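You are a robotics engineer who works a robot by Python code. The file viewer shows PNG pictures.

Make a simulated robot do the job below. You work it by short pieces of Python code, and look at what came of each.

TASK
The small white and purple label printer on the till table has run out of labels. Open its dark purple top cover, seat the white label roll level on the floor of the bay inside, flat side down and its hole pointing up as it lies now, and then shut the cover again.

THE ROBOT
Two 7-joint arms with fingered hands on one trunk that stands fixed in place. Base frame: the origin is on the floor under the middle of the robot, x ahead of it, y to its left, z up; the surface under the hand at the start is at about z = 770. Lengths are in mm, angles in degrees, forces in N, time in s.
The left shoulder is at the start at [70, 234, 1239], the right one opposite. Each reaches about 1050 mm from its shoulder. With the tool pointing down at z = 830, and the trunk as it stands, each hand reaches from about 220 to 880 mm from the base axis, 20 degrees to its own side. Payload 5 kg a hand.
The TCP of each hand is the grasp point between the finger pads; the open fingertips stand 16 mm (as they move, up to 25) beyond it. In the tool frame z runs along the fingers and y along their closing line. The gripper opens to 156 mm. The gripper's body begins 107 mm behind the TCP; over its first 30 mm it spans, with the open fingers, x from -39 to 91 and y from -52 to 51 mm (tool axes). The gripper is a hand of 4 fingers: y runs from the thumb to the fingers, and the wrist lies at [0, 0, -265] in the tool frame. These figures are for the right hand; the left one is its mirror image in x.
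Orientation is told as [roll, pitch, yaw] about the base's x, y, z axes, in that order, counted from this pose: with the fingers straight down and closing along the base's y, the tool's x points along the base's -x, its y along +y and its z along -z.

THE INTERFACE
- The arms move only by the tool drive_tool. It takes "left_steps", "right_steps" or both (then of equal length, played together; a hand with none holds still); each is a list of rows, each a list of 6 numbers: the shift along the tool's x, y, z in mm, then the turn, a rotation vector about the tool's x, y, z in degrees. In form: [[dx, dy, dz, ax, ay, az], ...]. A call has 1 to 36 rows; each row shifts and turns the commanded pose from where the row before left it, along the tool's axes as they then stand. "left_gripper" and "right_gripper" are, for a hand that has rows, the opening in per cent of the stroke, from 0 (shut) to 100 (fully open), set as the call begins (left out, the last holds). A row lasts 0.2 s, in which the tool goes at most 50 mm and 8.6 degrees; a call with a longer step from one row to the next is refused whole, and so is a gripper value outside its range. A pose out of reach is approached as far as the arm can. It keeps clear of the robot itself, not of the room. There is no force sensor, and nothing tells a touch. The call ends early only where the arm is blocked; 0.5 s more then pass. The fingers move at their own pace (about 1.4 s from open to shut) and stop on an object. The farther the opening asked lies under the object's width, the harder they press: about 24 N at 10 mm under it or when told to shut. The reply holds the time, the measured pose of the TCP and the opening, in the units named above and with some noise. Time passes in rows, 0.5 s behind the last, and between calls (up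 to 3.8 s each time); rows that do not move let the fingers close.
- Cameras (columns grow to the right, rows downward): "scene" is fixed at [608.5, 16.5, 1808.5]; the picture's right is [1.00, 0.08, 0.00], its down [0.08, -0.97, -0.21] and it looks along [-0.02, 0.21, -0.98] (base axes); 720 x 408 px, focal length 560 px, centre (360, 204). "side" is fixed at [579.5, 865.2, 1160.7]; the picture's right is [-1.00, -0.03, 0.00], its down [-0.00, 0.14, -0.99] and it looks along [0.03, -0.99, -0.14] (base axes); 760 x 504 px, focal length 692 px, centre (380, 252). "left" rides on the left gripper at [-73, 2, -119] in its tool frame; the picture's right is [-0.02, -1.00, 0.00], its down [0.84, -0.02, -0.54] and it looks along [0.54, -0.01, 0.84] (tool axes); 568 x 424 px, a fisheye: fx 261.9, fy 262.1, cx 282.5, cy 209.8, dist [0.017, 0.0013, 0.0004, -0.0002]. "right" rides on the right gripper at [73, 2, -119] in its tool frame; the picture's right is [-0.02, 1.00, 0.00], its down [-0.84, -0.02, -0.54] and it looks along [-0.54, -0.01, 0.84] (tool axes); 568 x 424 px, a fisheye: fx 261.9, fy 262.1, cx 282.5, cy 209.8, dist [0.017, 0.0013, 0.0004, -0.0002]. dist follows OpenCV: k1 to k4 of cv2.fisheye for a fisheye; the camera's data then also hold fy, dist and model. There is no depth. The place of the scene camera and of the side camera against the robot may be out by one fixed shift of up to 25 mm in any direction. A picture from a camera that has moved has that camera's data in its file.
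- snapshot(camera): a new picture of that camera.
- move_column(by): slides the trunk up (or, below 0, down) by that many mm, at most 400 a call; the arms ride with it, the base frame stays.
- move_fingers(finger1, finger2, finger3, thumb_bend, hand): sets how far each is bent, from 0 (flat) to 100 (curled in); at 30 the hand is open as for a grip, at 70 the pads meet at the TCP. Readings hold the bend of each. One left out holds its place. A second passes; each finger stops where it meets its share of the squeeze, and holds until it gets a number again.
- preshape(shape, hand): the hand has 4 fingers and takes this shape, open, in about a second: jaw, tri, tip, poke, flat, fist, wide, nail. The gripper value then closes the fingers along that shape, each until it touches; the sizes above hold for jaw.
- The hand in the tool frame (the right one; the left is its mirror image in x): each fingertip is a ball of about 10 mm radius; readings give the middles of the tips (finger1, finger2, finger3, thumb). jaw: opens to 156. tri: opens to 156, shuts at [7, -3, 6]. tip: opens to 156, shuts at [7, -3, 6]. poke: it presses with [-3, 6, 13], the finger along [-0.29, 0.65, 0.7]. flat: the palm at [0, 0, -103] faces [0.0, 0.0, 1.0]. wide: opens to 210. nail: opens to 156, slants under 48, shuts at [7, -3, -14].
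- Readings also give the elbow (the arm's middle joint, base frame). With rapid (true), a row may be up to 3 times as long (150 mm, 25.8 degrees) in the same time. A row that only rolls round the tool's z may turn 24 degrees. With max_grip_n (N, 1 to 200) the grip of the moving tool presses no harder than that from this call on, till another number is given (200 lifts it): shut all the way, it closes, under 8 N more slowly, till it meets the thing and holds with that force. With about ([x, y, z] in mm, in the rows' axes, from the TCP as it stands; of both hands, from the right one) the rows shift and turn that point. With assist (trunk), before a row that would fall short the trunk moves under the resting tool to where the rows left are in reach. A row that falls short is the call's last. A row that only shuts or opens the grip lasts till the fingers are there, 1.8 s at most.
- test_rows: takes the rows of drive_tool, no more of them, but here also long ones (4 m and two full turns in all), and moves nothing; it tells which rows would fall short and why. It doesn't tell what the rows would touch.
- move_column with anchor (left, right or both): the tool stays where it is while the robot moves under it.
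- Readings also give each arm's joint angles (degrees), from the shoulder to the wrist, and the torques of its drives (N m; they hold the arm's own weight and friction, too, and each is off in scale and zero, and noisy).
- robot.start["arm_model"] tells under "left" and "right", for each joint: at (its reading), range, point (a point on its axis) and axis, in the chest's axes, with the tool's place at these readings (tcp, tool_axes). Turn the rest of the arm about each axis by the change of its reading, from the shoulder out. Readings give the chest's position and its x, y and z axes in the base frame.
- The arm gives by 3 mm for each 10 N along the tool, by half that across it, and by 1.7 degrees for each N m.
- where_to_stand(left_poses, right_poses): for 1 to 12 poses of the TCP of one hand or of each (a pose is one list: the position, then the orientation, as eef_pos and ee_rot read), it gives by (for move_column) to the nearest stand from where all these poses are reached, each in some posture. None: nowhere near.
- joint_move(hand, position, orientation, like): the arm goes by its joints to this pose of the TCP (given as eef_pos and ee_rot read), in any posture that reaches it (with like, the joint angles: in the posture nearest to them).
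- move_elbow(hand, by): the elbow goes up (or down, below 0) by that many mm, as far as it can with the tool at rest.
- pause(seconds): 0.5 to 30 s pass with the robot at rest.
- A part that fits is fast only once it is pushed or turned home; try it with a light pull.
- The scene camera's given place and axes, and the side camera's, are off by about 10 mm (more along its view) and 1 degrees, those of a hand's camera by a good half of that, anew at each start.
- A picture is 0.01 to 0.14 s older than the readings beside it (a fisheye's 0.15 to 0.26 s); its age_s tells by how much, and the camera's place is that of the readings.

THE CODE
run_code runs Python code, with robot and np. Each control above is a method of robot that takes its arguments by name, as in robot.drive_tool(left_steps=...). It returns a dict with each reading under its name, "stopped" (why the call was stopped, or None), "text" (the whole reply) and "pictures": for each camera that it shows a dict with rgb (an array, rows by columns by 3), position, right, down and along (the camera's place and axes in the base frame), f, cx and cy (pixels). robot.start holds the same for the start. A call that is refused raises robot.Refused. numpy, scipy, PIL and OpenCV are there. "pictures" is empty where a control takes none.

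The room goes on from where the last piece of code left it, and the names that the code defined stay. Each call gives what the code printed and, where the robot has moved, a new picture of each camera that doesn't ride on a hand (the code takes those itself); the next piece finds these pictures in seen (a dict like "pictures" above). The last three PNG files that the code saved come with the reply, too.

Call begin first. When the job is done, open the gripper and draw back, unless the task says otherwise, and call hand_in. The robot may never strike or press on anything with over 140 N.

Request:
begin()

```text
The code runs in /workdir/runs/start0.
time_s: 0.0
left_eef_pos: [578.7, 332.7, 1207.8]
left_ee_rot: [-0.1, -0.1, 0.0]
left_opening: 155.8
left_shape: jaw
left_bend: [30.0, 30.0, 30.0, 30.0]
left_fingertips: [[-22.0, 88.7, 6.3], [21.5, 88.5, 6.8], [21.6, -88.2, 7.1], [-21.1, -88.1, 5.8]]
left_joint angles: [103.7, 62.9, -77.2, 87.0, -84.6, 115.2, -64.0]
left_joint torques: [27.73, -4.04, 12.51, -1.4, 1.55, 0.05, -0.1]
left_elbow: [253.2, 531.9, 1289.4]
right_eef_pos: [513.2, -153.3, 1191.7]
right_ee_rot: [-0.1, 0.0, 0.0]
right_opening: 156.0
right_shape: jaw
right_bend: [30.0, 30.0, 30.0, 30.0]
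right_fingertips: [[22.0, 87.2, 6.0], [-22.3, 86.8, 5.9], [-21.9, -86.9, 6.2], [22.2, -86.7, 5.9]]
right_joint angles: [93.0, 51.3, -61.5, 120.5, 108.6, -115.2, -16.2]
right_joint torques: [17.15, -1.56, 8.14, -3.11, -1.13, -0.03, -0.04]
right_elbow: [311.7, -488.2, 1268.8]
trunk travel left (down, up): [-625.0, 315.0]
chest position: [-0.3, 0.2, 1239.6]
chest axes: [[1.0, 0.0, -0.0002], [0.0, 1.0, -0.0001], [0.0002, 0.0001, 1.0]]
at 0 s; pictures: scene, side
```

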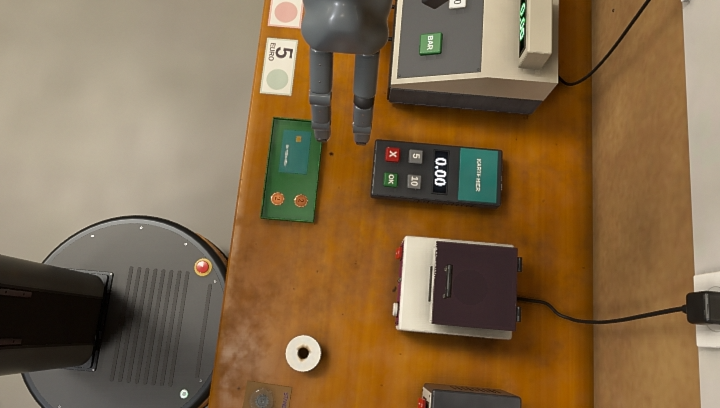

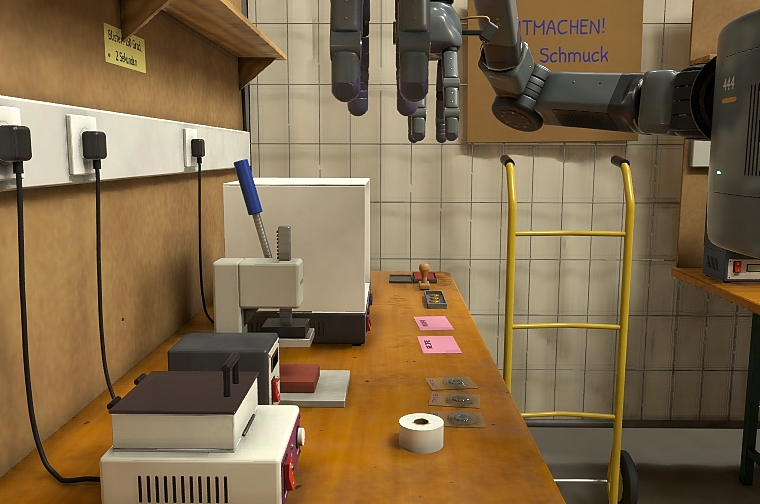

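```python
import cv2, json
from PIL import Image
print(robot.start.keys())
print(robot.start['arm_model'])
P=robot.start['pictures']
for k,v in P.items():
    print(k,{a:b for a,b in v.items() if a!='rgb'})
def save(name,img,box=None,scale=1):
    if box is not None:
        x0,y0,x1,y1=box; img=img[y0:y1,x0:x1]
    if scale!=1: img=cv2.resize(img,None,fx=scale,fy=scale,interpolation=cv2.INTER_CUBIC)
    Image.fromarray(np.ascontiguousarray(img)).save(name)
save('a.png',P['scene']['rgb'],(270,210,560,400),4)
save('b.png',P['side']['rgb'],(80,320,460,504),3)
r=robot.snapshot(camera='right'); print(r.keys())
l=robot.snapshot(camera='left')
save('c.png',np.hstack([l['pictures']['left']['rgb'],r['pictures']['right']['rgb']]))
print({a:b for a,b in r['pictures']['right'].items() if a!='rgb'})
```

```text
dict_keys(['stopped', 'text', 'time_s', 'left_eef_pos', 'left_ee_rot', 'left_opening', 'left_shape', 'left_bend', 'left_fingertips', 'left_joint angles', 'left_joint torques', 'left_elbow', 'right_eef_pos', 'right_ee_rot', 'right_opening', 'right_shape', 'right_bend', 'right_fingertips', 'right_joint angles', 'right_joint torques', 'right_elbow', 'trunk travel left (down, up)', 'chest position', 'chest axes', 'pictures', 'arm_model'])
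{'left': {'at': [103.67, 62.87, -77.21, 86.97, -84.58, 115.16, -63.96], 'range': [[-66.0, 170.0], [-23.0, 147.0], [-147.0, 147.0], [2.0, 144.0], [-164.0, 164.0], [-115.0, 115.0], [-172.0, 172.0]], 'point': [[69.8, 156.9, 0.1], [69.8, 233.5, 0.1], [116.5, 327.3, 11.5], [251.5, 531.6, 51.8], [374.6, 507.9, 112.1], [578.6, 332.8, 234.4], [578.6, 332.8, 179.4]], 'axis': [[0.0, -1.0, -0.0001], [-0.2364, -0.0001, 0.9717], [-0.4431, -0.8899, -0.1079], [0.422, -0.1009, -0.901], [-0.8133, 0.3971, -0.4254], [0.4387, 0.8986, 0.0], [-0.0002, 0.0001, 1.0]], 'slides': [False, False, False, False, False, False, False], 'tcp': [578.6, 332.8, -30.2], 'tool_axes': [[-1.0, -0.0004, -0.0002], [-0.0004, 1.0, -0.0001], [0.0002, -0.0001, -1.0]]}, 'right': {'at': [93.0, 51.34, -61.48, 120.5, 108.56, -115.17, -16.22], 'range': [[-66.0, 170.0], [-23.0, 147.0], [-147.0, 147.0], [2.0, 144.0], [-164.0, 164.0], [-115.0, 115.0], [-172.0, 172.0]], 'point': [[69.8, -157.1, 0.1], [69.8, -233.7, 0.1], [135.6, -316.0, 3.5], [310.7, -490.1, 28.4], [373.4, -385.5, 95.4], [511.0, -154.6, 217.6], [511.1, -154.6, 162.6]], 'axis': [[0.0, -1.0, -0.0001], [0.0524, 0.0001, -0.9986], [0.6238, -0.7809, 0.0327], [-0.4184, -0.2983, 0.8579], [0.2522, 0.8693, 0.4252], [0.9604, -0.2788, 0.0003], [0.0003, -0.0001, -1.0]], 'slides': [False, False, False, False, False, False, False], 'tcp': [511.1, -154.6, -47.0], 'tool_axes': [[-1.0, -0.0006, -0.0003], [-0.0006, 1.0, -0.0001], [0.0003, -0.0001, -1.0]]}}
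scene {'position': array([ 608.5,   16.5, 1808.5]), 'right': array([0.997 , 0.0768, 0.    ]), 'down': array([ 0.0751, -0.9743, -0.2123]), 'along': array([-0.0163,  0.2117, -0.9772]), 'f': 560.5, 'cx': 360.0, 'cy': 204.0, 'age_s': 0.097}
right {'position': array([ 440. , -152.6, 1310.5]), 'right': array([2.500e-02, 9.997e-01, 7.000e-04]), 'down': array([ 0.8387, -0.0214,  0.5442]), 'along': array([ 0.544 , -0.013 , -0.8389]), 'f': 261.9, 'cx': 282.5, 'cy': 209.8, 'fy': 262.1, 'dist': array([ 0.017 ,  0.0013,  0.0004, -0.0002]), 'model': 'fisheye', 'age_s': 0.176}
left {'position': array([ 653. ,  335.2, 1327.7]), 'right': array([ 0.0229, -0.9997,  0.0015]), 'down': array([-0.8378, -0.0184,  0.5456]), 'along': array([-0.5455, -0.0138, -0.838 ]), 'f': 261.9, 'cx': 282.5, 'cy': 209.8, 'fy': 262.1, 'dist': array([ 0.017 ,  0.0013,  0.0004, -0.0002]), 'model': 'fisheye', 'age_s': 0.22}
side {'position': array([ 579.5,  865.2, 1160.7]), 'right': array([-0.9997, -0.0263,  0.    ]), 'down': array([-0.0037,  0.1427, -0.9898]), 'along': array([ 0.026 , -0.9894, -0.1427]), 'f': 692.4, 'cx': 380.0, 'cy': 252.0, 'age_s': 0.101}
dict_keys(['stopped', 'text', 'taken', 'pictures'])
{'position': array([ 440. , -152.6, 1310.5]), 'right': array([2.500e-02, 9.997e-01, 7.000e-04]), 'down': array([ 0.8387, -0.0214,  0.5442]), 'along': array([ 0.544 , -0.013 , -0.8389]), 'f': 261.9, 'cx': 282.5, 'cy': 209.8, 'fy': 262.1, 'dist': array([ 0.017 ,  0.0013,  0.0004, -0.0002]), 'model': 'fisheye', 'age_s': 0.176}
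at 0 s; pictures: a.png, b.png, c.png
```

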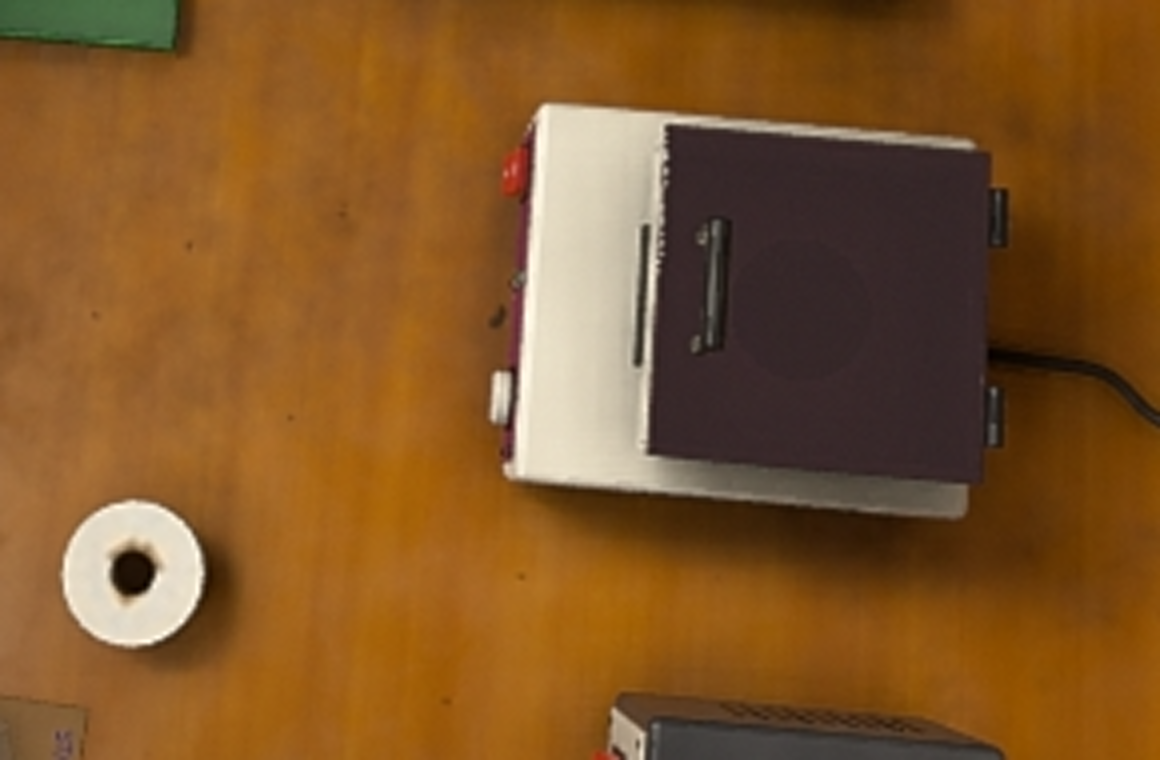

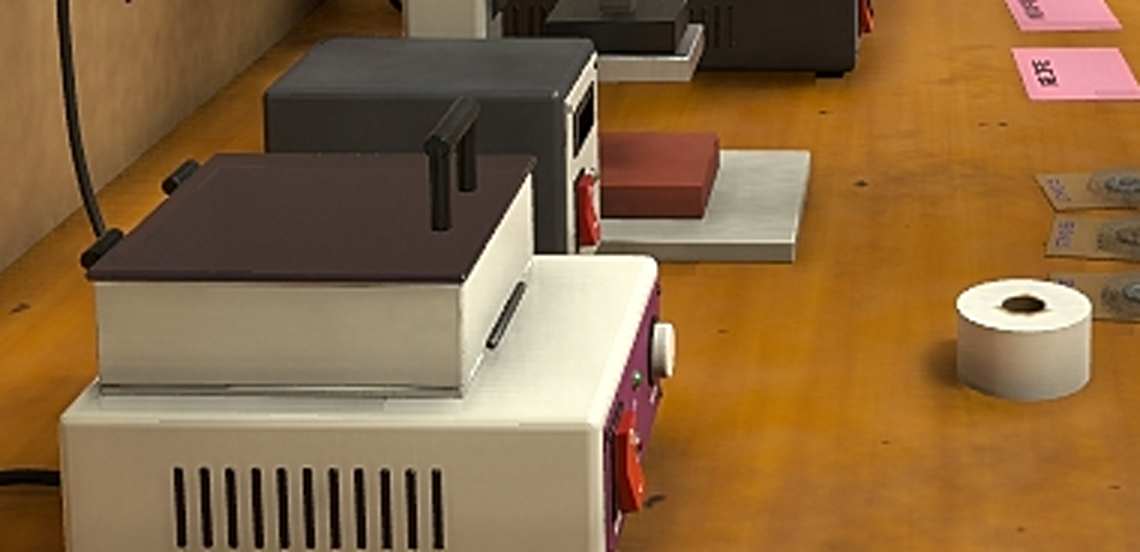

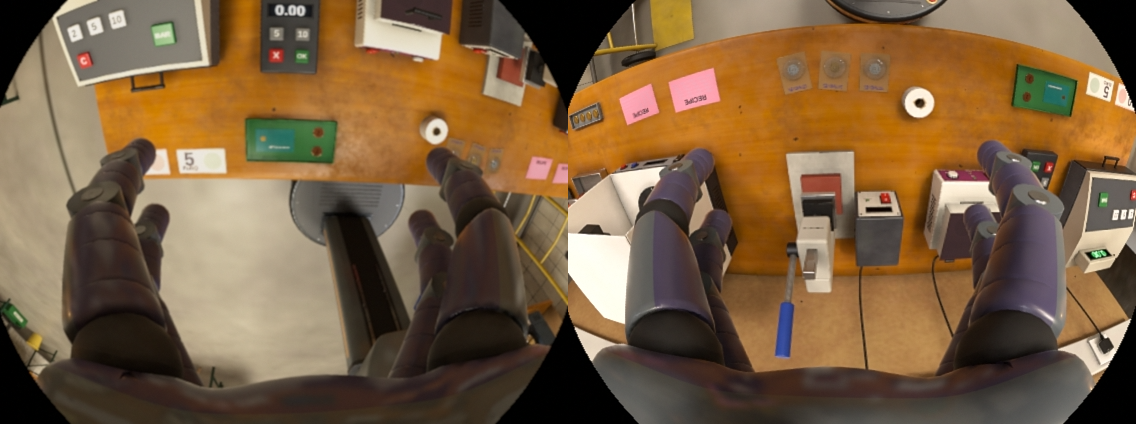

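```python
from scipy.spatial.transform import Rotation as Rot
np.set_printoptions(precision=1,suppress=True)
def ray(c,u,v):
    x=(u-c['cx'])/c['f']; y=(v-c['cy'])/c.get('fy',c['f'])
    if c.get('model')=='fisheye':
        td=np.hypot(x,y); k=c['dist']; t=td
        for _ in range(20):
            t=td/(1+k[0]*t**2+k[1]*t**4+k[2]*t**6+k[3]*t**8)
        s=np.sin(t)/max(td,1e-9)
        d=x*s*np.array(c['right'])+y*s*np.array(c['down'])+np.cos(t)*np.array(c['along'])
    else:
        d=x*np.array(c['right'])+y*np.array(c['down'])+np.array(c['along'])
    return np.array(c['position'],float),d/np.linalg.norm(d)
def proj(c,p):
    q=np.array(p,float)-c['position']
    x,y,z=q@c['right'],q@c['down'],q@c['along']
    if c.get('model')=='fisheye':
        r=np.hypot(x,y); t=np.arctan2(r,z); k=c['dist']
        td=t*(1+k[0]*t**2+k[1]*t**4+k[2]*t**6+k[3]*t**8)
        return np.array([c['cx']+c['f']*td*x/r,c['cy']+c['fy']*td*y/r])
    return np.array([c['cx']+c['f']*x/z,c['cy']+c['f']*y/z])
def tri(rays):
    A=np.zeros((3,3));b=np.zeros(3)
    for o,d in rays:
        M=np.eye(3)-np.outer(d,d);A+=M;b+=M@o
    p=np.linalg.solve(A,b)
    return p,np.array([np.linalg.norm(np.cross(p-o,d)) for o,d in rays])
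def onz(c,u,v,z):
    o,d=ray(c,u,v); return o+d*(z-o[2])/d[2]
def uc(p,x0,y0,s): return ((p[0]+.5)/s-.5+x0,(p[1]+.5)/s-.5+y0)
S=P['scene'];D=P['side']
pts={'cov FL':((667,126),(466,278)),'cov FR':((648,453),(536,157)),'cov BL':((990,153),(87,274)),'cov BR':((981,482),(214,155)),
'hand L':((719,219),(437,145)),'hand R':((711,350),(469,102)),'roll top':((133,573),(1024,304)),'hingeL':((999,217),(103,248)),'hingeR':((994,416),(181,177)),
'body FL':((543,104),(598,425)),'body FR':((512,475),(655,257)),'postL':((703,236),(441,228)),'postR':((697,345),(468,189))}
for k,(a,b) in pts.items():
    print(k,*tri([ray(S,*uc(a,270,210,4)),ray(D,*uc(b,80,320,3))]))
RC=r['pictures']['right'];LC=l['pictures']['left']
print(tri([ray(RC,918-568,102),ray(LC,434,130)]))
```

```text
cov FL [738.  166.  886.1] [13.7 13.7]
cov FR [738.3  32.5 887. ] [15.4 15.4]
cov BL [872.4 167.  885.2] [14.1 14.1]
cov BR [873.   33.1 885.4] [15.9 15.9]
hand L [756.6 125.2 921.3] [14.5 14.5]
hand R [756.1  73.6 922.4] [15. 15.]
roll top [530.2 -37.  799.7] [17.2 17.2]
hingeL [877.1 140.8 884.9] [14.5 14.5]
hingeR [877.5  59.7 884.7] [15.4 15.4]
body FL [689.7 178.4 838.3] [14. 14.]
body FR [689.3  19.3 839.7] [17.3 17.3]
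postL [756.2 121.8 888.1] [15.3 15.3]
postR [756.1  77.3 888.1] [15.6 15.6]
(array([528.1, -20.1, 786.9]), array([2.1, 2.1]))
at 0 s; pictures: none, as the robot has not moved
```

```python
R0=np.diag([-1.,1,-1])
def Rof(rpy): return Rot.from_euler('xyz',rpy,degrees=True).as_matrix()@R0
def rpyof(R): return Rot.from_matrix(R@R0).as_euler('xyz',degrees=True)
ST=dict(robot.start)
def upd(res):
    global ST
    for k,v in res.items():
        if k not in('pictures',): ST[k]=v
    if res.get('stopped'): print('STOPPED',res['stopped'])
    return res
def pose(h): return np.array(ST[h+'_eef_pos'],float),Rof(ST[h+'_ee_rot'])
def rows_path(p,R,path):
    rows=[]
    for q,Q in path:
        rows.append([float(a) for a in list(R.T@(q-p))+list(Rot.from_matrix(R.T@Q).as_rotvec(degrees=True))]); p,R=q,Q
    return rows
def interp(p,R,q,Q,step=30,ang=6,n=None):
    rv=Rot.from_matrix(R.T@Q).as_rotvec()
    if n is None: n=int(max(1,np.ceil(np.linalg.norm(q-p)/step),np.ceil(np.degrees(np.linalg.norm(rv))/ang)))
    return [(p+(q-p)*i/n,R@Rot.from_rotvec(rv*i/n).as_matrix()) for i in range(1,n+1)]
def show(h):
    print(h,'pos',ST[h+'_eef_pos'],'rot',ST[h+'_ee_rot'],'open',ST[h+'_opening'],'J',ST[h+'_joint angles'],'elbow',ST[h+'_elbow'],'chest z',ST['chest position'][2])
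def go(h,q,rpy=None,grip=None,step=30,ang=6,test=False,**kw):
    p,R=pose(h); Q=R if rpy is None else (Rof(rpy) if np.ndim(rpy)==1 else rpy)
    rows=rows_path(p,R,interp(p,R,np.array(q,float),Q,step,ang))
    if test:
        t=robot.test_rows(**{h+'_steps':rows}); print(t['text']); return t
    for i in range(0,len(rows),36):
        a={h+'_steps':rows[i:i+36]}
        if grip is not None: a[h+'_gripper']=grip
        res=upd(robot.drive_tool(**a,**kw))
        if res.get('stopped'): break
    show(h); return res
def grip(h,g,n=2,**kw):
    res=upd(robot.drive_tool(**{h+'_steps':[[0]*6]*n,h+'_gripper':g},**kw)); print(ST[h+'_opening'],ST[h+'_bend'],ST[h+'_fingertips']); return res
V={}
def snap(cam,name=None):
    c=robot.snapshot(camera=cam)['pictures'][cam]
    if cam in('left','right'): c['tool']=pose(cam)
    if name: V[name]=c
    return c
go('left',[520,420,1180],[0,0,0],test=True)
go('right',[620,40,1030],[0,0,0],test=True)
```

```text
every row is in reach
left fingertips at the last pose, as now bent (base frame): [[542.0, 508.0, 1175.0], [498.0, 508.0, 1175.0], [498.0, 332.0, 1175.0], [542.0, 332.0, 1175.0]]
every row is in reach
right fingertips at the last pose, as now bent (base frame): [[596.0, 126.0, 1025.0], [640.0, 126.0, 1025.0], [640.0, -48.0, 1025.0], [596.0, -48.0, 1025.0]]
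at 0 s; pictures: scene, side
```

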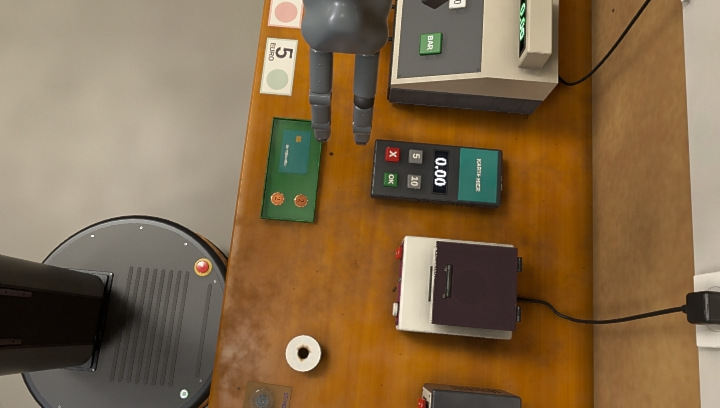

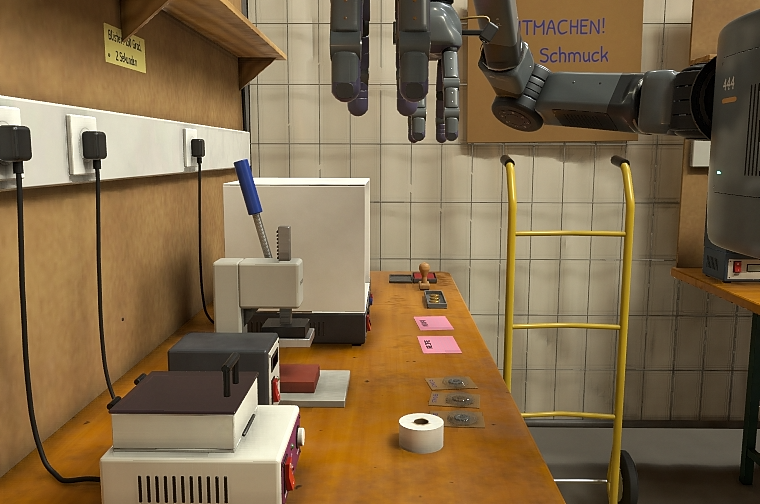

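```python
go('left',[480,450,1180],[0,0,0])
go('right',[620,40,1030],[0,0,0])
robot.pause(seconds=0.5)
c=snap('right','r1'); save('a.png',c['rgb'],None,2)
snap('side','d1');snap('scene','s1')
go('right',[720,100,1000],[0,0,0]); upd(robot.pause(seconds=0.5))
c=snap('right','r2'); save('b.png',c['rgb'],None,2)
snap('side','d2');snap('scene','s2')
```

```text
left pos [482.6, 449.8, 1181.8] rot [-0.1, -0.1, 0.0] open 155.8 J [106.3, 86.1, -80.4, 99.6, -84.1, 115.3, -75.0] elbow [124.3, 583.9, 1260.9] chest z 1241.1
right pos [617.9, 40.7, 1031.9] rot [-0.2, 0.1, 0.0] open 156.0 J [92.9, 22.4, -86.1, 96.4, 93.4, -94.9, -15.8] elbow [407.6, -335.8, 1260.3] chest z 1240.6
right pos [720.1, 99.9, 1000.8] rot [0.3, 0.1, 0.0] open 156.0 J [91.0, 2.7, -87.8, 62.8, 90.0, -92.2, -29.9] elbow [422.2, -219.3, 1251.5] chest z 1241.3
at 7 s; pictures: scene, side, a.png, b.png
```

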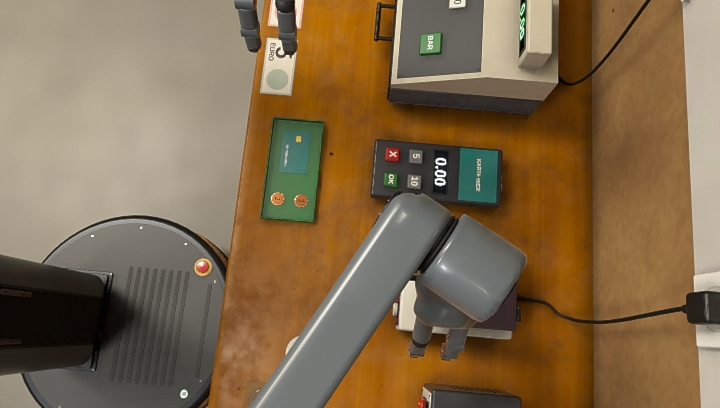

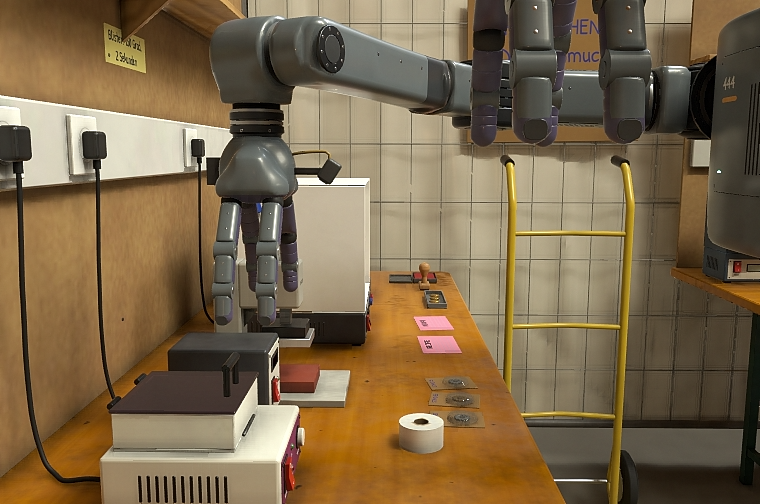

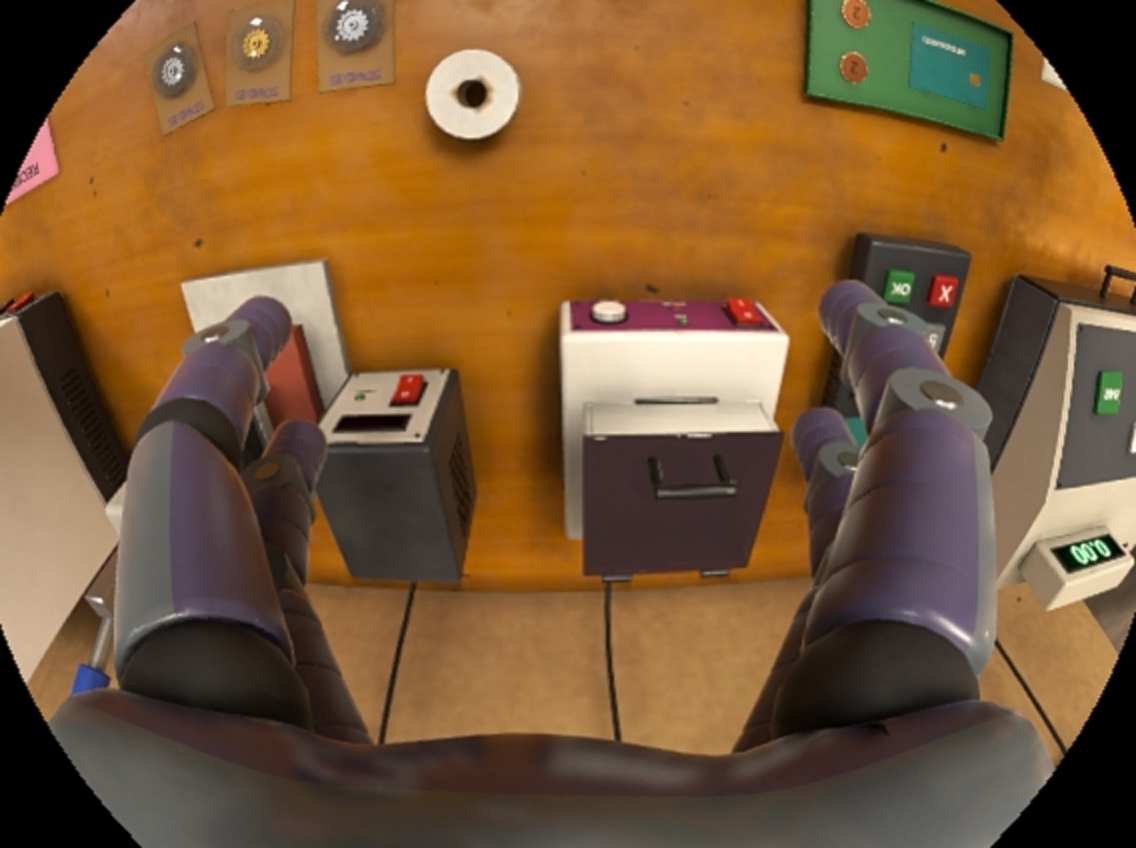

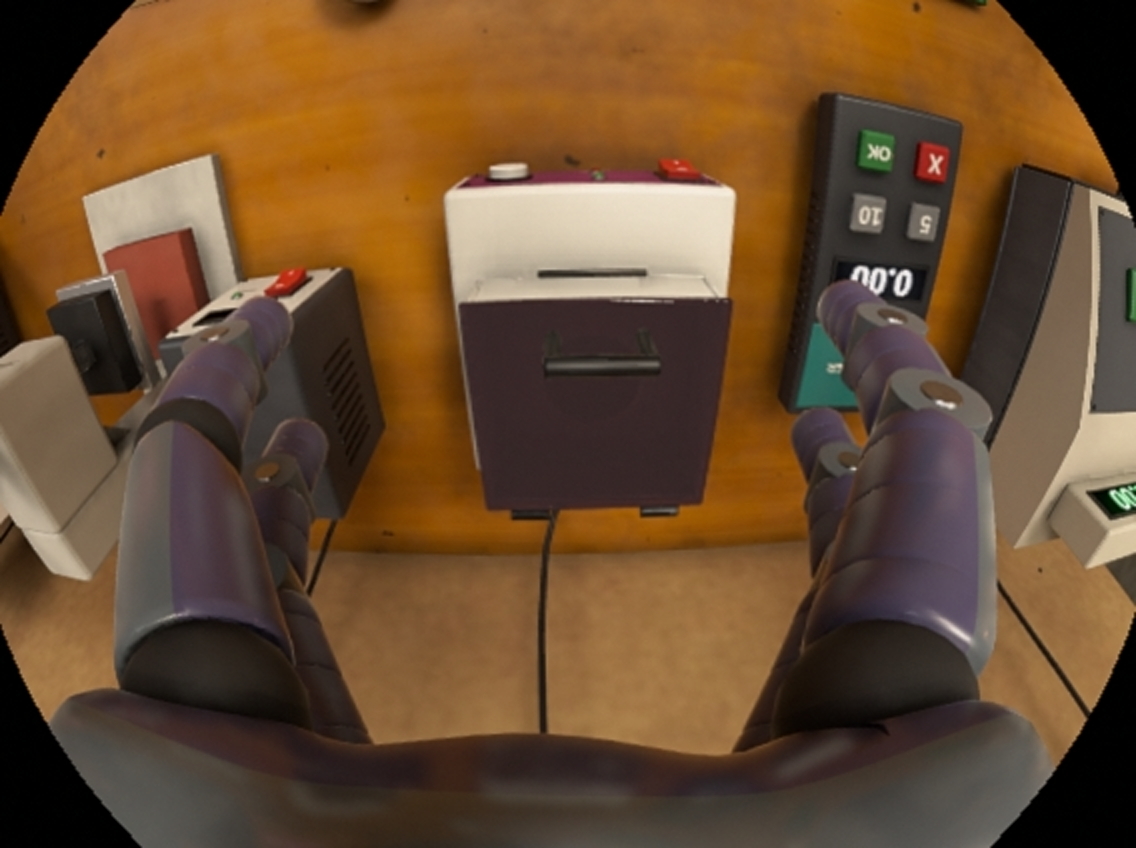

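```python
def view(name,q,rpy,fn=None):
    go('right',q,rpy); upd(robot.pause(seconds=0.5))
    c=snap('right',name); snap('side','d'+name[1:]); snap('scene','s'+name[1:])
    if fn: save(fn,c['rgb'],None,2)
view('r3',[690,170,990],[0,-10,-35],'a.png')
view('r4',[690,30,1000],[0,-10,40],'b.png')
view('r5',[680,100,970],[0,-40,0],'c.png')
```

```text
right pos [690.7, 170.3, 989.9] rot [0.0, -10.3, -35.0] open 156.0 J [93.0, -5.3, -93.3, 65.4, 84.4, -90.8, 15.7] elbow [416.2, -167.8, 1250.4] chest z 1235.7
right pos [688.9, 30.1, 999.3] rot [0.1, -10.5, 40.3] open 156.0 J [92.1, 25.7, -89.8, 93.8, 87.1, -81.7, -61.7] elbow [400.7, -354.9, 1245.7] chest z 1234.7
right pos [678.8, 100.2, 972.0] rot [-0.1, -39.9, 0.1] open 156.0 J [88.2, 19.4, -101.8, 106.8, 44.1, -80.2, 5.9] elbow [413.1, -319.5, 1219.3] chest z 1235.3
at 15 s; pictures: scene, side, a.png, b.png, c.png
```

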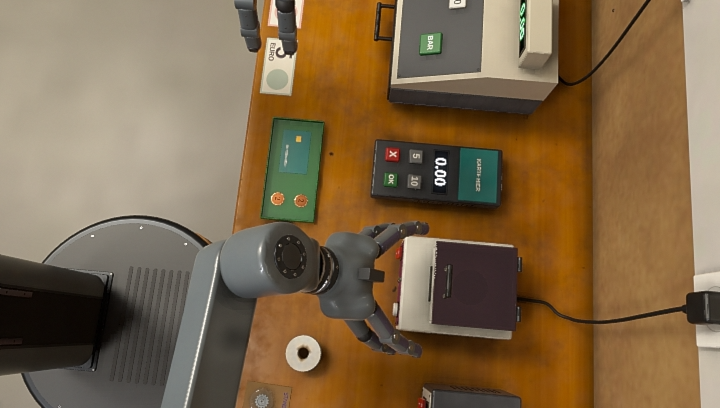

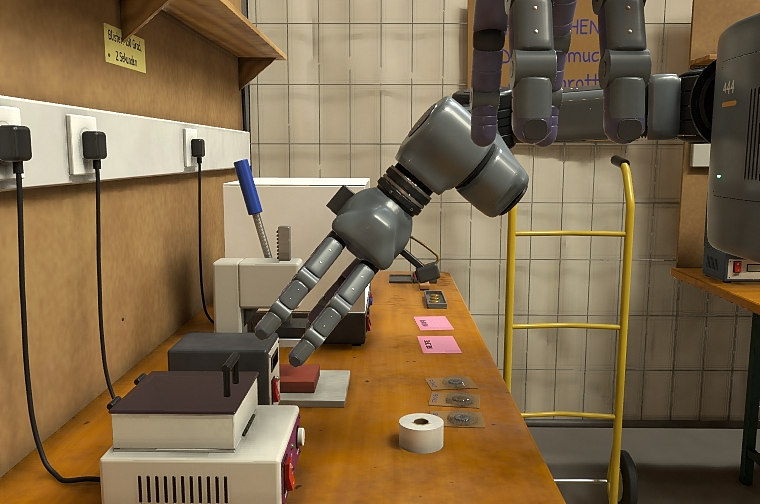

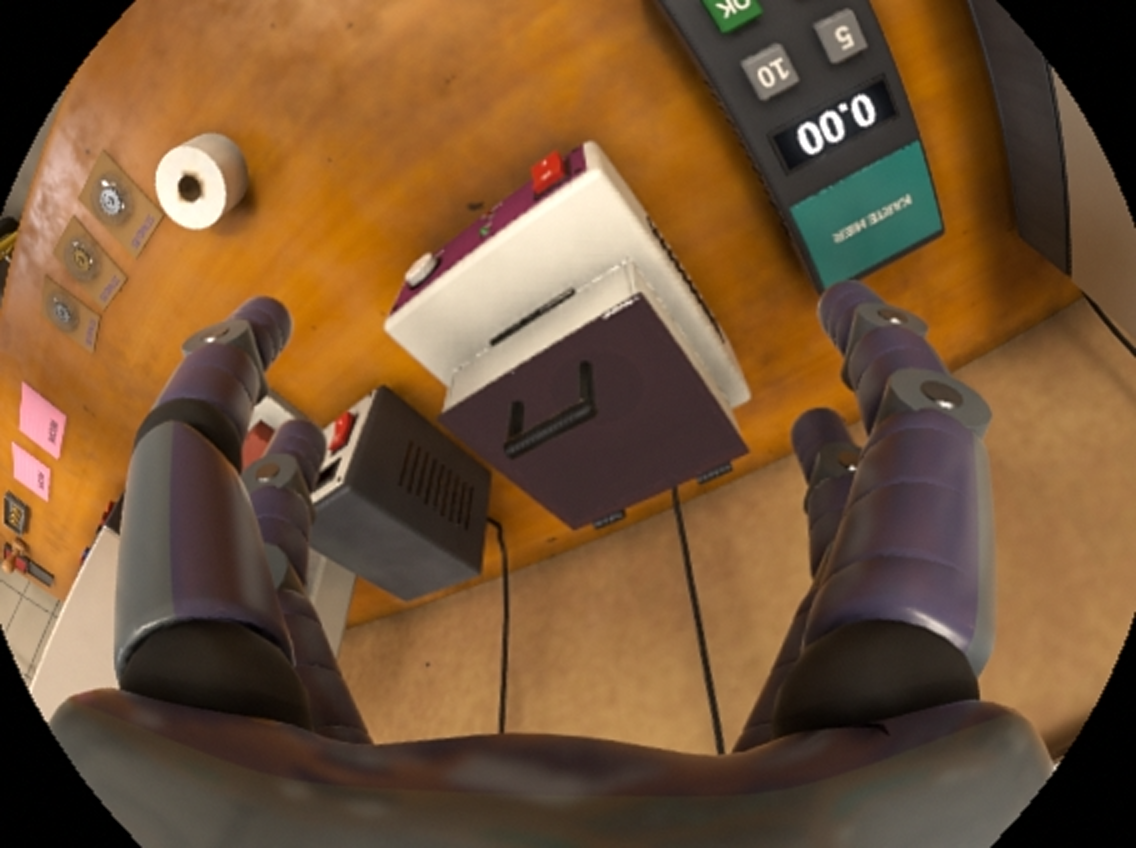

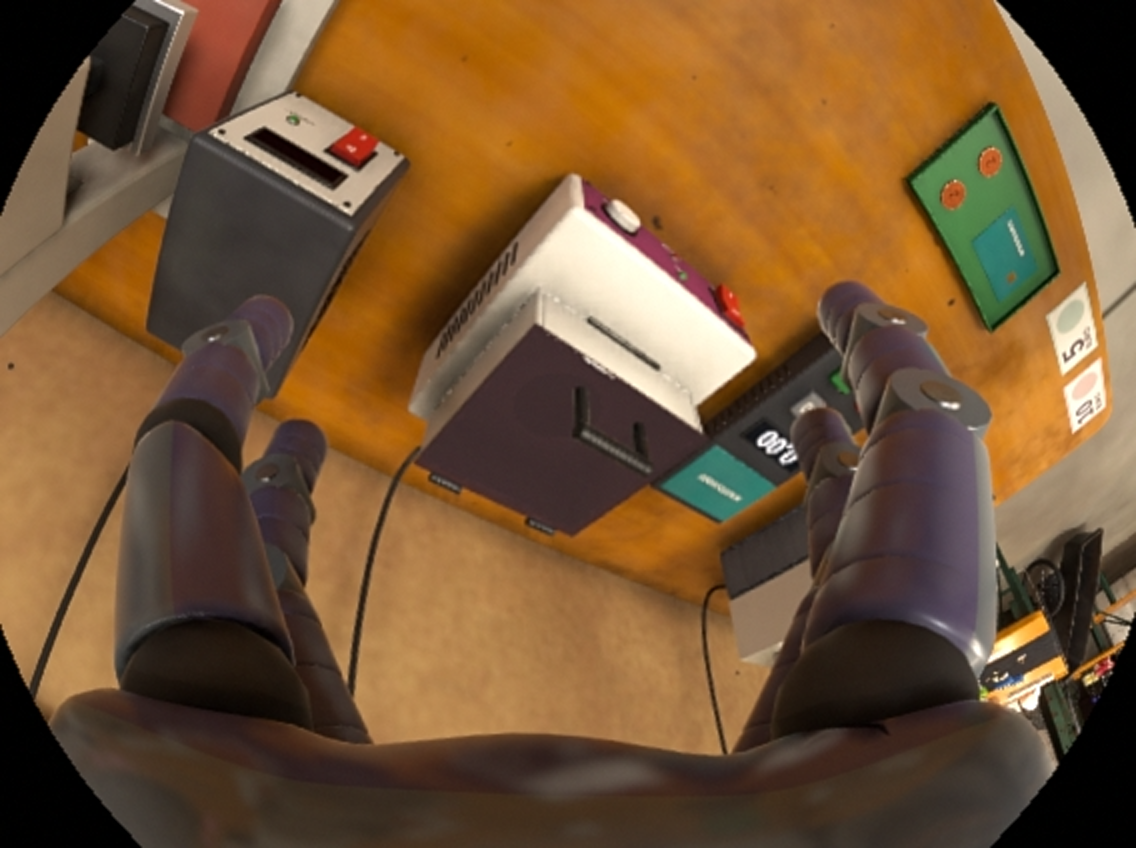

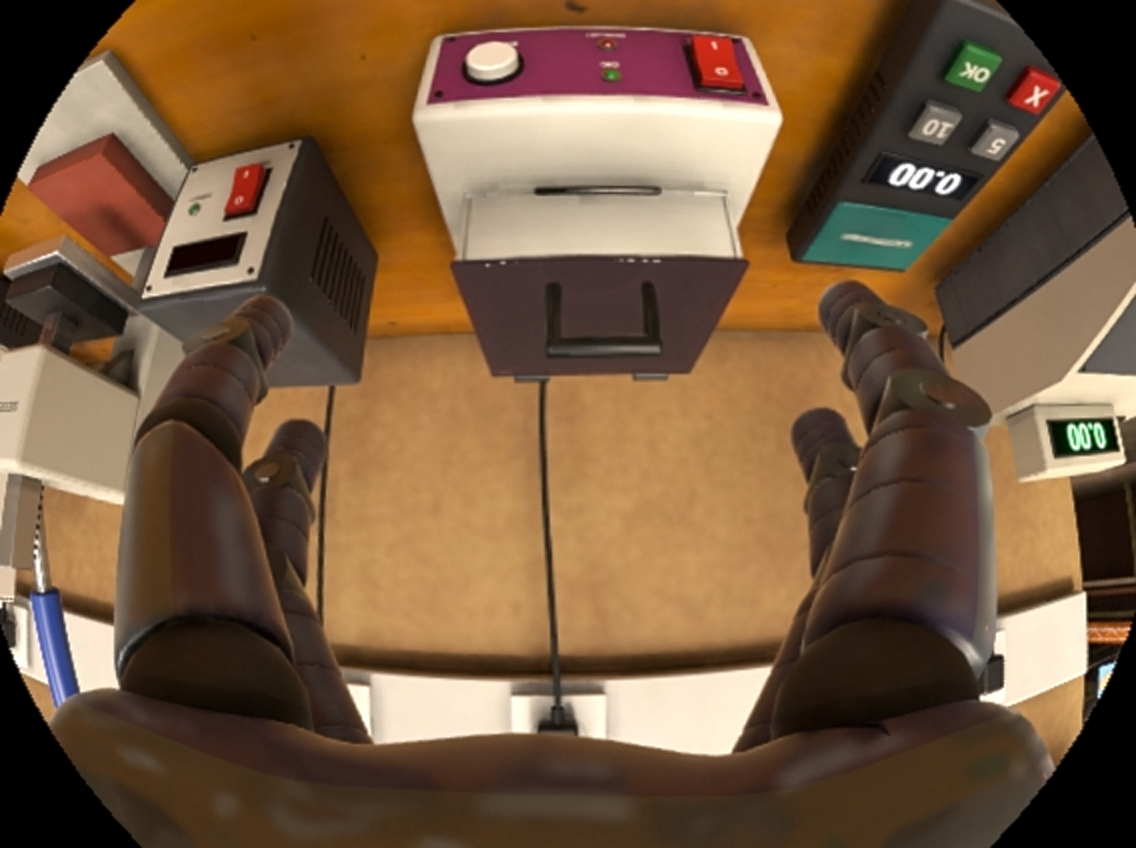

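```python
from scipy.optimize import least_squares
obs={ # 2x pixel coords
'r1':{'FR':(583,436),'FL':(783,432),'BR':(584,575),'BL':(747,567),'hR':(656,494),'hL':(736,490),'gR':(617,578),'gL':(714,573),'roll':(473,93),'spot':(680,288),'spot2':(944,147),'led':(684,320),'OK':(900,287),'X':(944,291),'pR':(654,461),'pL':(719,459),'spot3':(198,243)},
'r2':{'FR':(460,303),'FL':(732,299),'BR':(487,509),'BL':(703,504),'hR':(545,368),'hL':(661,366),'gR':(531,514),'gL':(659,512),'spot':(572,160),'spot2':(917,7),'led':(599,175),'OK':(877,151),'X':(934,162),'spot3':(101,154)},
'r3':{'FR':(441,415),'FL':(640,293),'BR':(574,529),'BL':(748,452),'hR':(507,452),'hL':(594,406),'gR':(609,520),'gL':(715,473),'roll':(190,187),'spot':(475,206),'led':(486,231),'pR':(517,405),'pL':(585,367)},
'r4':{'FR':(537,324),'FL':(712,439),'BR':(415,463),'BL':(573,535),'hR':(577,432),'hL':(651,471),'gR':(445,484),'gL':(541,526),'spot':(657,222),'spot2':(950,302),'led':(683,275),'pR':(580,391),'pL':(639,426)},
'r5':{'FR':(451,262),'FL':(749,262),'BR':(492,376),'BL':(691,373),'hR':(547,349),'hL':(662,347),'gR':(531,377),'gL':(651,376),'spot':(575,6),'led':(611,75),'OK':(974,66),'X':(1035,91),'pR':(553,286),'pL':(647,285)}}
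obs={k:{n:uc(p,0,0,2) for n,p in o.items()} for k,o in obs.items()}
m={'cov FL':'FL','cov FR':'FR','cov BL':'BL','cov BR':'BR','hand L':'hL','hand R':'hR','roll top':'roll','hingeL':'gL','hingeR':'gR','postL':'pL','postR':'pR'}
obs['s1']={m[k]:uc(a,270,210,4) for k,(a,b) in pts.items() if k in m}
obs['d1']={m[k]:uc(b,80,320,3) for k,(a,b) in pts.items() if k in m}
obs['s1'].update({'spot':uc((498,317),270,210,4),'spot2':(331,153.5),'OK':(390,180),'X':(392,154.5)})
obs['d1'].update({'spot':uc((656,501),80,320,3),'led':uc((637,379),80,320,3)})
V['r0']=dict(RC); obs['r0']={'roll':(350,102)}
names=sorted({n for o in obs.values() for n in o})
def corr(c,x):
    c=dict(c); M=np.array([c['right'],c['down'],c['along']]).T
    u,s,vt=np.linalg.svd(M);M=u@vt
    M2=M@Rot.from_rotvec(x[3:6],degrees=True).as_matrix()
    c['position']=c['position']+M@x[:3]; c['right'],c['down'],c['along']=M2.T; return c
tipobs=[((22,-87,6),(263,324)),((22,87,6),(848,310)),((-22,-87,6),(300,446)),((-22,87,6),(819,434))]
X0={n:tri([ray(V[k],*o[n]) for k,o in obs.items() if n in o])[0] for n in names}
def resid(x):
    cal={'r':x[:6],'s':x[6:12],'d':x[12:18]}; X=dict(zip(names,x[18:].reshape(-1,3))); out=[]
    for k,o in obs.items():
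        c=corr(V[k],cal[k[0]])
        for n,uv in o.items(): out+=list(proj(c,X[n])-uv)
    c=corr(V['r2'],cal['r']); p,R=V['r2']['tool']
    for t,uv in tipobs: out+=list((proj(c,p+R@np.array(t))-uc(uv,0,0,2))/2)
    out+=list(x[:3]/6)+list(x[3:6]/0.7)+list(x[6:9]/25)+list(x[9:12]/1.5)+list(x[12:15]/25)+list(x[15:18]/1.5)
    return np.array(out)
sol=least_squares(resid,np.r_[np.zeros(18),np.concatenate([X0[n] for n in names])])
CAL={'r':sol.x[:6],'s':sol.x[6:12],'d':sol.x[12:18]}; X=dict(zip(names,sol.x[18:].reshape(-1,3)))
print(CAL,np.sqrt(np.mean(sol.fun**2)),np.abs(sol.fun).max()); print(sol.fun[-26:-18]*2)
for n in names: print(n,X[n])
```

```text
{'r': array([ 5.3,  5.8, -4. , -0.3, -0.2,  0.5]), 's': array([  5.4, -10.7,  17. ,   0.7,   0.7,  -0.1]), 'd': array([-2.7, -4.8, -6.6, -0.6,  1.3,  0.3])} 0.9799247238225371 11.570926074120166
[-3.   1.7 -1.5 -2.2 -1.9  0.2 -1.4 -1.5]
BL [867.  185.8 893. ]
BR [866.3  54.2 892. ]
FL [735.3 187.1 892.3]
FR [734.8  55.7 890.4]
OK [658.1 306.4 813.3]
X [658.5 354.1 813.7]
gL [871.9 159.5 892.6]
gR [871.3  80.1 892. ]
hL [753.3 146.6 926.3]
hR [752.7  96.1 926.8]
led [685.  127.  827.9]
pL [753.6 143.  894.1]
pR [753.2  99.4 893.8]
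roll [530.3 -10.1 800.2]
spot [680.2 116.  773.9]
spot2 [544.6 361.3 769.9]
spot3 [ 608.1 -263.3  775.9]
at 15 s; pictures: none, as the robot has not moved
```

```python
sol=least_squares(resid,sol.x,loss='soft_l1',f_scale=1.0)
CAL={'r':sol.x[:6],'s':sol.x[6:12],'d':sol.x[12:18]}; X=dict(zip(names,sol.x[18:].reshape(-1,3)))
print(CAL); print(sol.fun[-26:-18]*2)
for k,o in obs.items():
    c=corr(V[k],CAL[k[0]])
    print(k,{n:(proj(c,X[n])-uv).round(1).tolist() for n,uv in o.items() if np.linalg.norm(proj(c,X[n])-uv)>1.2})
for n in names: print(n,X[n])
save('a.png',V['d2']['rgb'],(170,80,380,340),4)
save('b.png',V['r5']['rgb'],(210,80,390,200),6)
```

```text
{'r': array([ 4.3,  6.1, -4.4, -0.2,  0.1,  0.4]), 's': array([  5.4, -12. ,  14.8,   0.6,   0.6,  -0.3]), 'd': array([-1. , -3.7, -9. , -0.5,  1.2,  0.2])}
[-2.2  1.2 -1.4 -1.7 -1.4 -0.1 -1.4 -1.3]
r1 {'spot': [-13.8, 0.0]}
r2 {'led': [0.2, 1.2]}
r3 {'FR': [-2.6, 1.3]}
r4 {'FL': [-1.6, -0.4], 'hR': [0.6, -1.3]}
r5 {}
s1 {}
d1 {}
r0 {'roll': [2.3, -0.4]}
BL [866.9 186.5 892.6]
BR [866.4  54.7 891.8]
FL [735.  187.2 892. ]
FR [734.4  55.5 890.7]
OK [657.  307.  812.5]
X [657.2 354.9 813. ]
gL [871.9 160.2 892.2]
gR [871.4  80.6 891.7]
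hL [753.2 146.7 926.1]
hR [752.5  96.1 926.6]
led [684.6 126.8 827.6]
pL [753.4 143.2 893.9]
pR [753.1  99.5 893.7]
roll [530.   -9.9 801. ]
spot [680.3 113.4 771.5]
spot2 [542.8 361.1 770.6]
spot3 [ 609.  -263.6  775.4]
at 15 s; pictures: a.png, b.png
```

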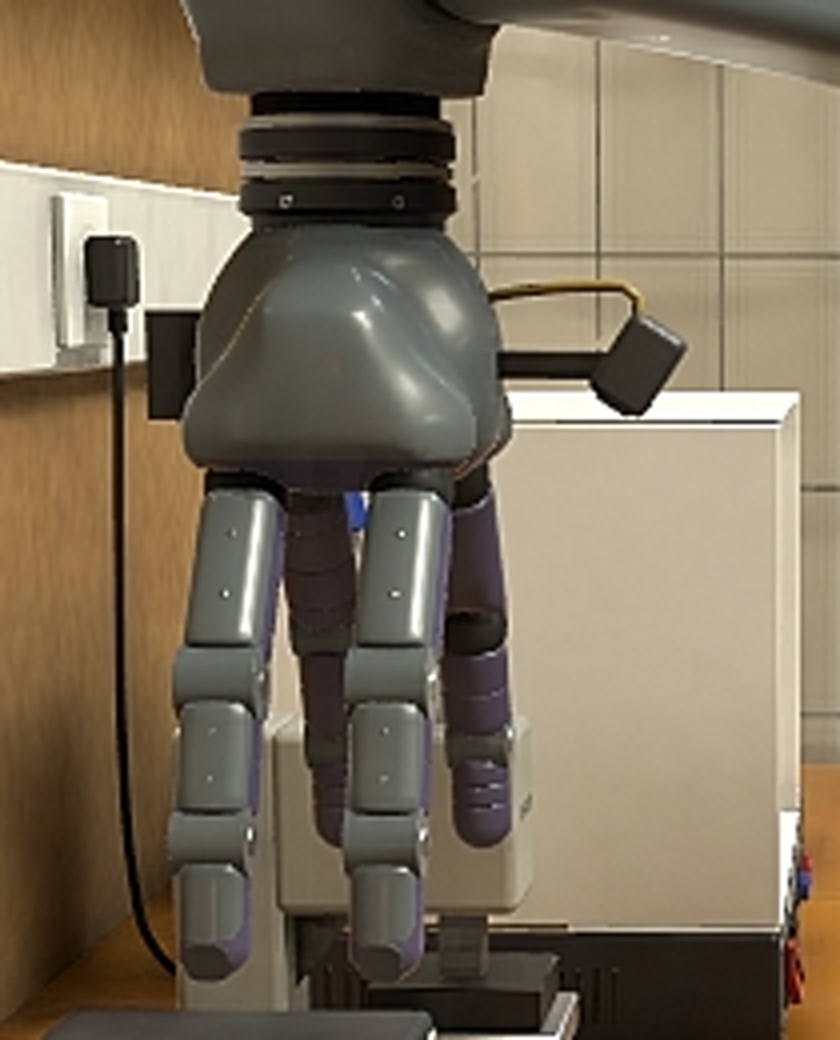

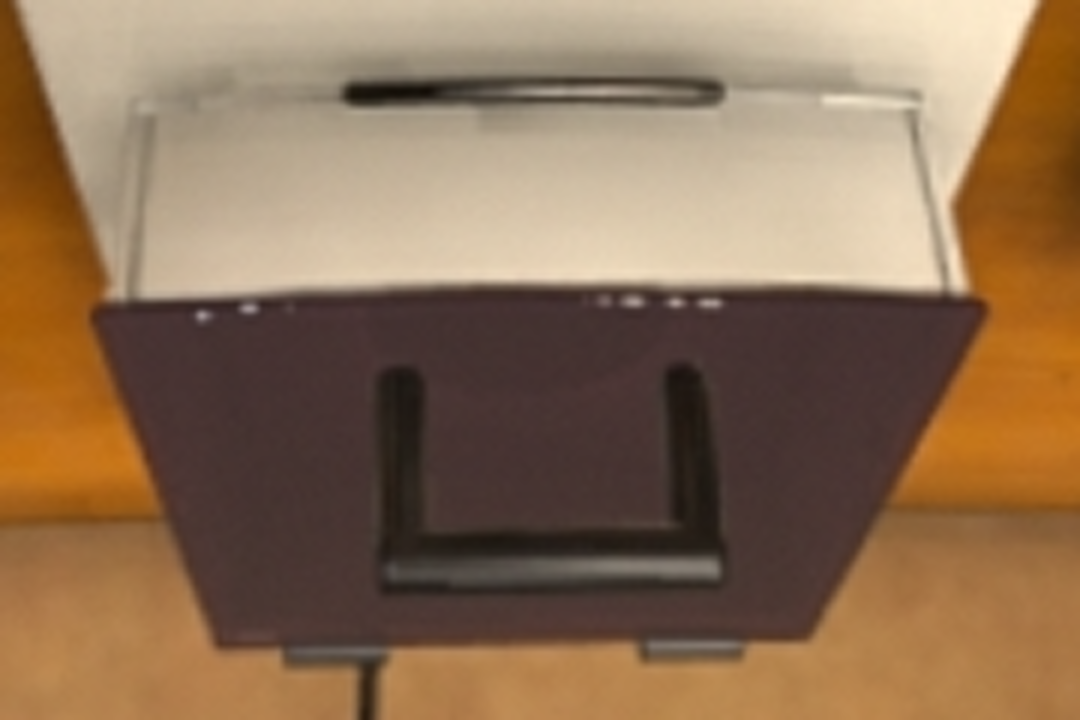

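```python
go('right',[620,120,1000],[0,0,-80])
ims=[];ims2=[]
for sh,g in [('jaw',45),('jaw',0),('tip',35),('tip',0),('tri',0),('nail',20)]:
    if ST['right_shape']!=sh:
        upd(robot.preshape(shape=sh,hand='right'))
    print(sh,g); grip('right',g,1,max_grip_n=10); upd(robot.pause(seconds=0.5)); print(ST['right_opening'],ST['right_fingertips'])
    c=snap('side'); ims.append(cv2.resize(c['rgb'][130:340,250:430],None,fx=2.5,fy=2.5,interpolation=cv2.INTER_CUBIC)); ims2.append(snap('right')['rgb'])
save('a.png',np.vstack([np.hstack(ims[:3]),np.hstack(ims[3:])]))
save('b.png',np.vstack([np.hstack(ims2[:3]),np.hstack(ims2[3:])]))
```

```text
right pos [620.9, 119.7, 998.9] rot [-0.3, 0.0, -80.0] open 156.0 J [78.2, 8.1, -73.9, 85.9, 77.2, -103.5, 64.8] elbow [419.4, -250.3, 1173.1] chest z 1238.1
jaw 45
68.9 [53.0, 53.0, 53.0, 52.0] [[21.9, 42.6, 5.4], [-22.1, 42.7, 6.7], [-21.9, -42.7, 6.5], [21.2, -44.7, 5.0]]
69.5 [[22.0, 43.3, 6.2], [-21.5, 44.2, 6.1], [-21.3, -45.0, 6.4], [22.5, -43.9, 5.8]]
jaw 0
0.3 [71.0, 71.0, 71.0, 70.0] [[22.0, 7.1, 6.1], [-21.5, 7.5, 5.8], [-22.2, -7.0, 6.1], [22.3, -6.7, 5.9]]
0.3 [[22.0, 7.1, 6.1], [-21.5, 7.5, 5.8], [-22.2, -7.0, 6.1], [22.3, -6.7, 5.9]]
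tip 35
53.8 [57.0, 57.0, 57.0, 56.0] [[22.7, 35.7, 6.7], [-22.0, 36.1, 6.4], [-21.4, -36.2, 5.8], [22.4, -36.6, 5.9]]
55.0 [[22.7, 35.7, 6.7], [-22.0, 36.1, 6.4], [-21.4, -36.2, 5.8], [22.4, -36.6, 5.9]]
tip 0
0.0 [70.0, 70.0, 70.0, 70.0] [[22.2, 9.5, 7.2], [-22.1, 9.5, 5.9], [-21.3, -8.2, 6.3], [21.7, -6.5, 6.3]]
0.0 [[21.9, 8.8, 5.4], [-21.8, 7.0, 5.6], [-21.4, -7.0, 4.6], [22.1, -5.2, 5.6]]
tri 0
13.9 [68.0, 68.0, 68.0, 65.0] [[22.7, 12.7, 6.1], [-20.8, 13.1, 5.9], [-21.4, -13.4, 5.6], [21.4, -19.1, 5.5]]
0.0 [[21.6, 7.0, 6.5], [-22.4, 8.2, 6.5], [-22.4, -8.0, 7.8], [21.6, -10.1, 6.8]]
nail 20
31.1 [68.0, 68.0, 68.0, 50.0] [[22.1, 24.4, -13.4], [-21.9, 24.6, -14.3], [-21.3, -24.8, -14.0], [22.5, -25.4, -13.6]]
31.0 [[22.1, 24.4, -13.4], [-21.7, 25.0, -13.1], [-21.3, -24.8, -14.0], [22.5, -25.4, -13.6]]
at 44 s; pictures: scene, side, a.png, b.png
```

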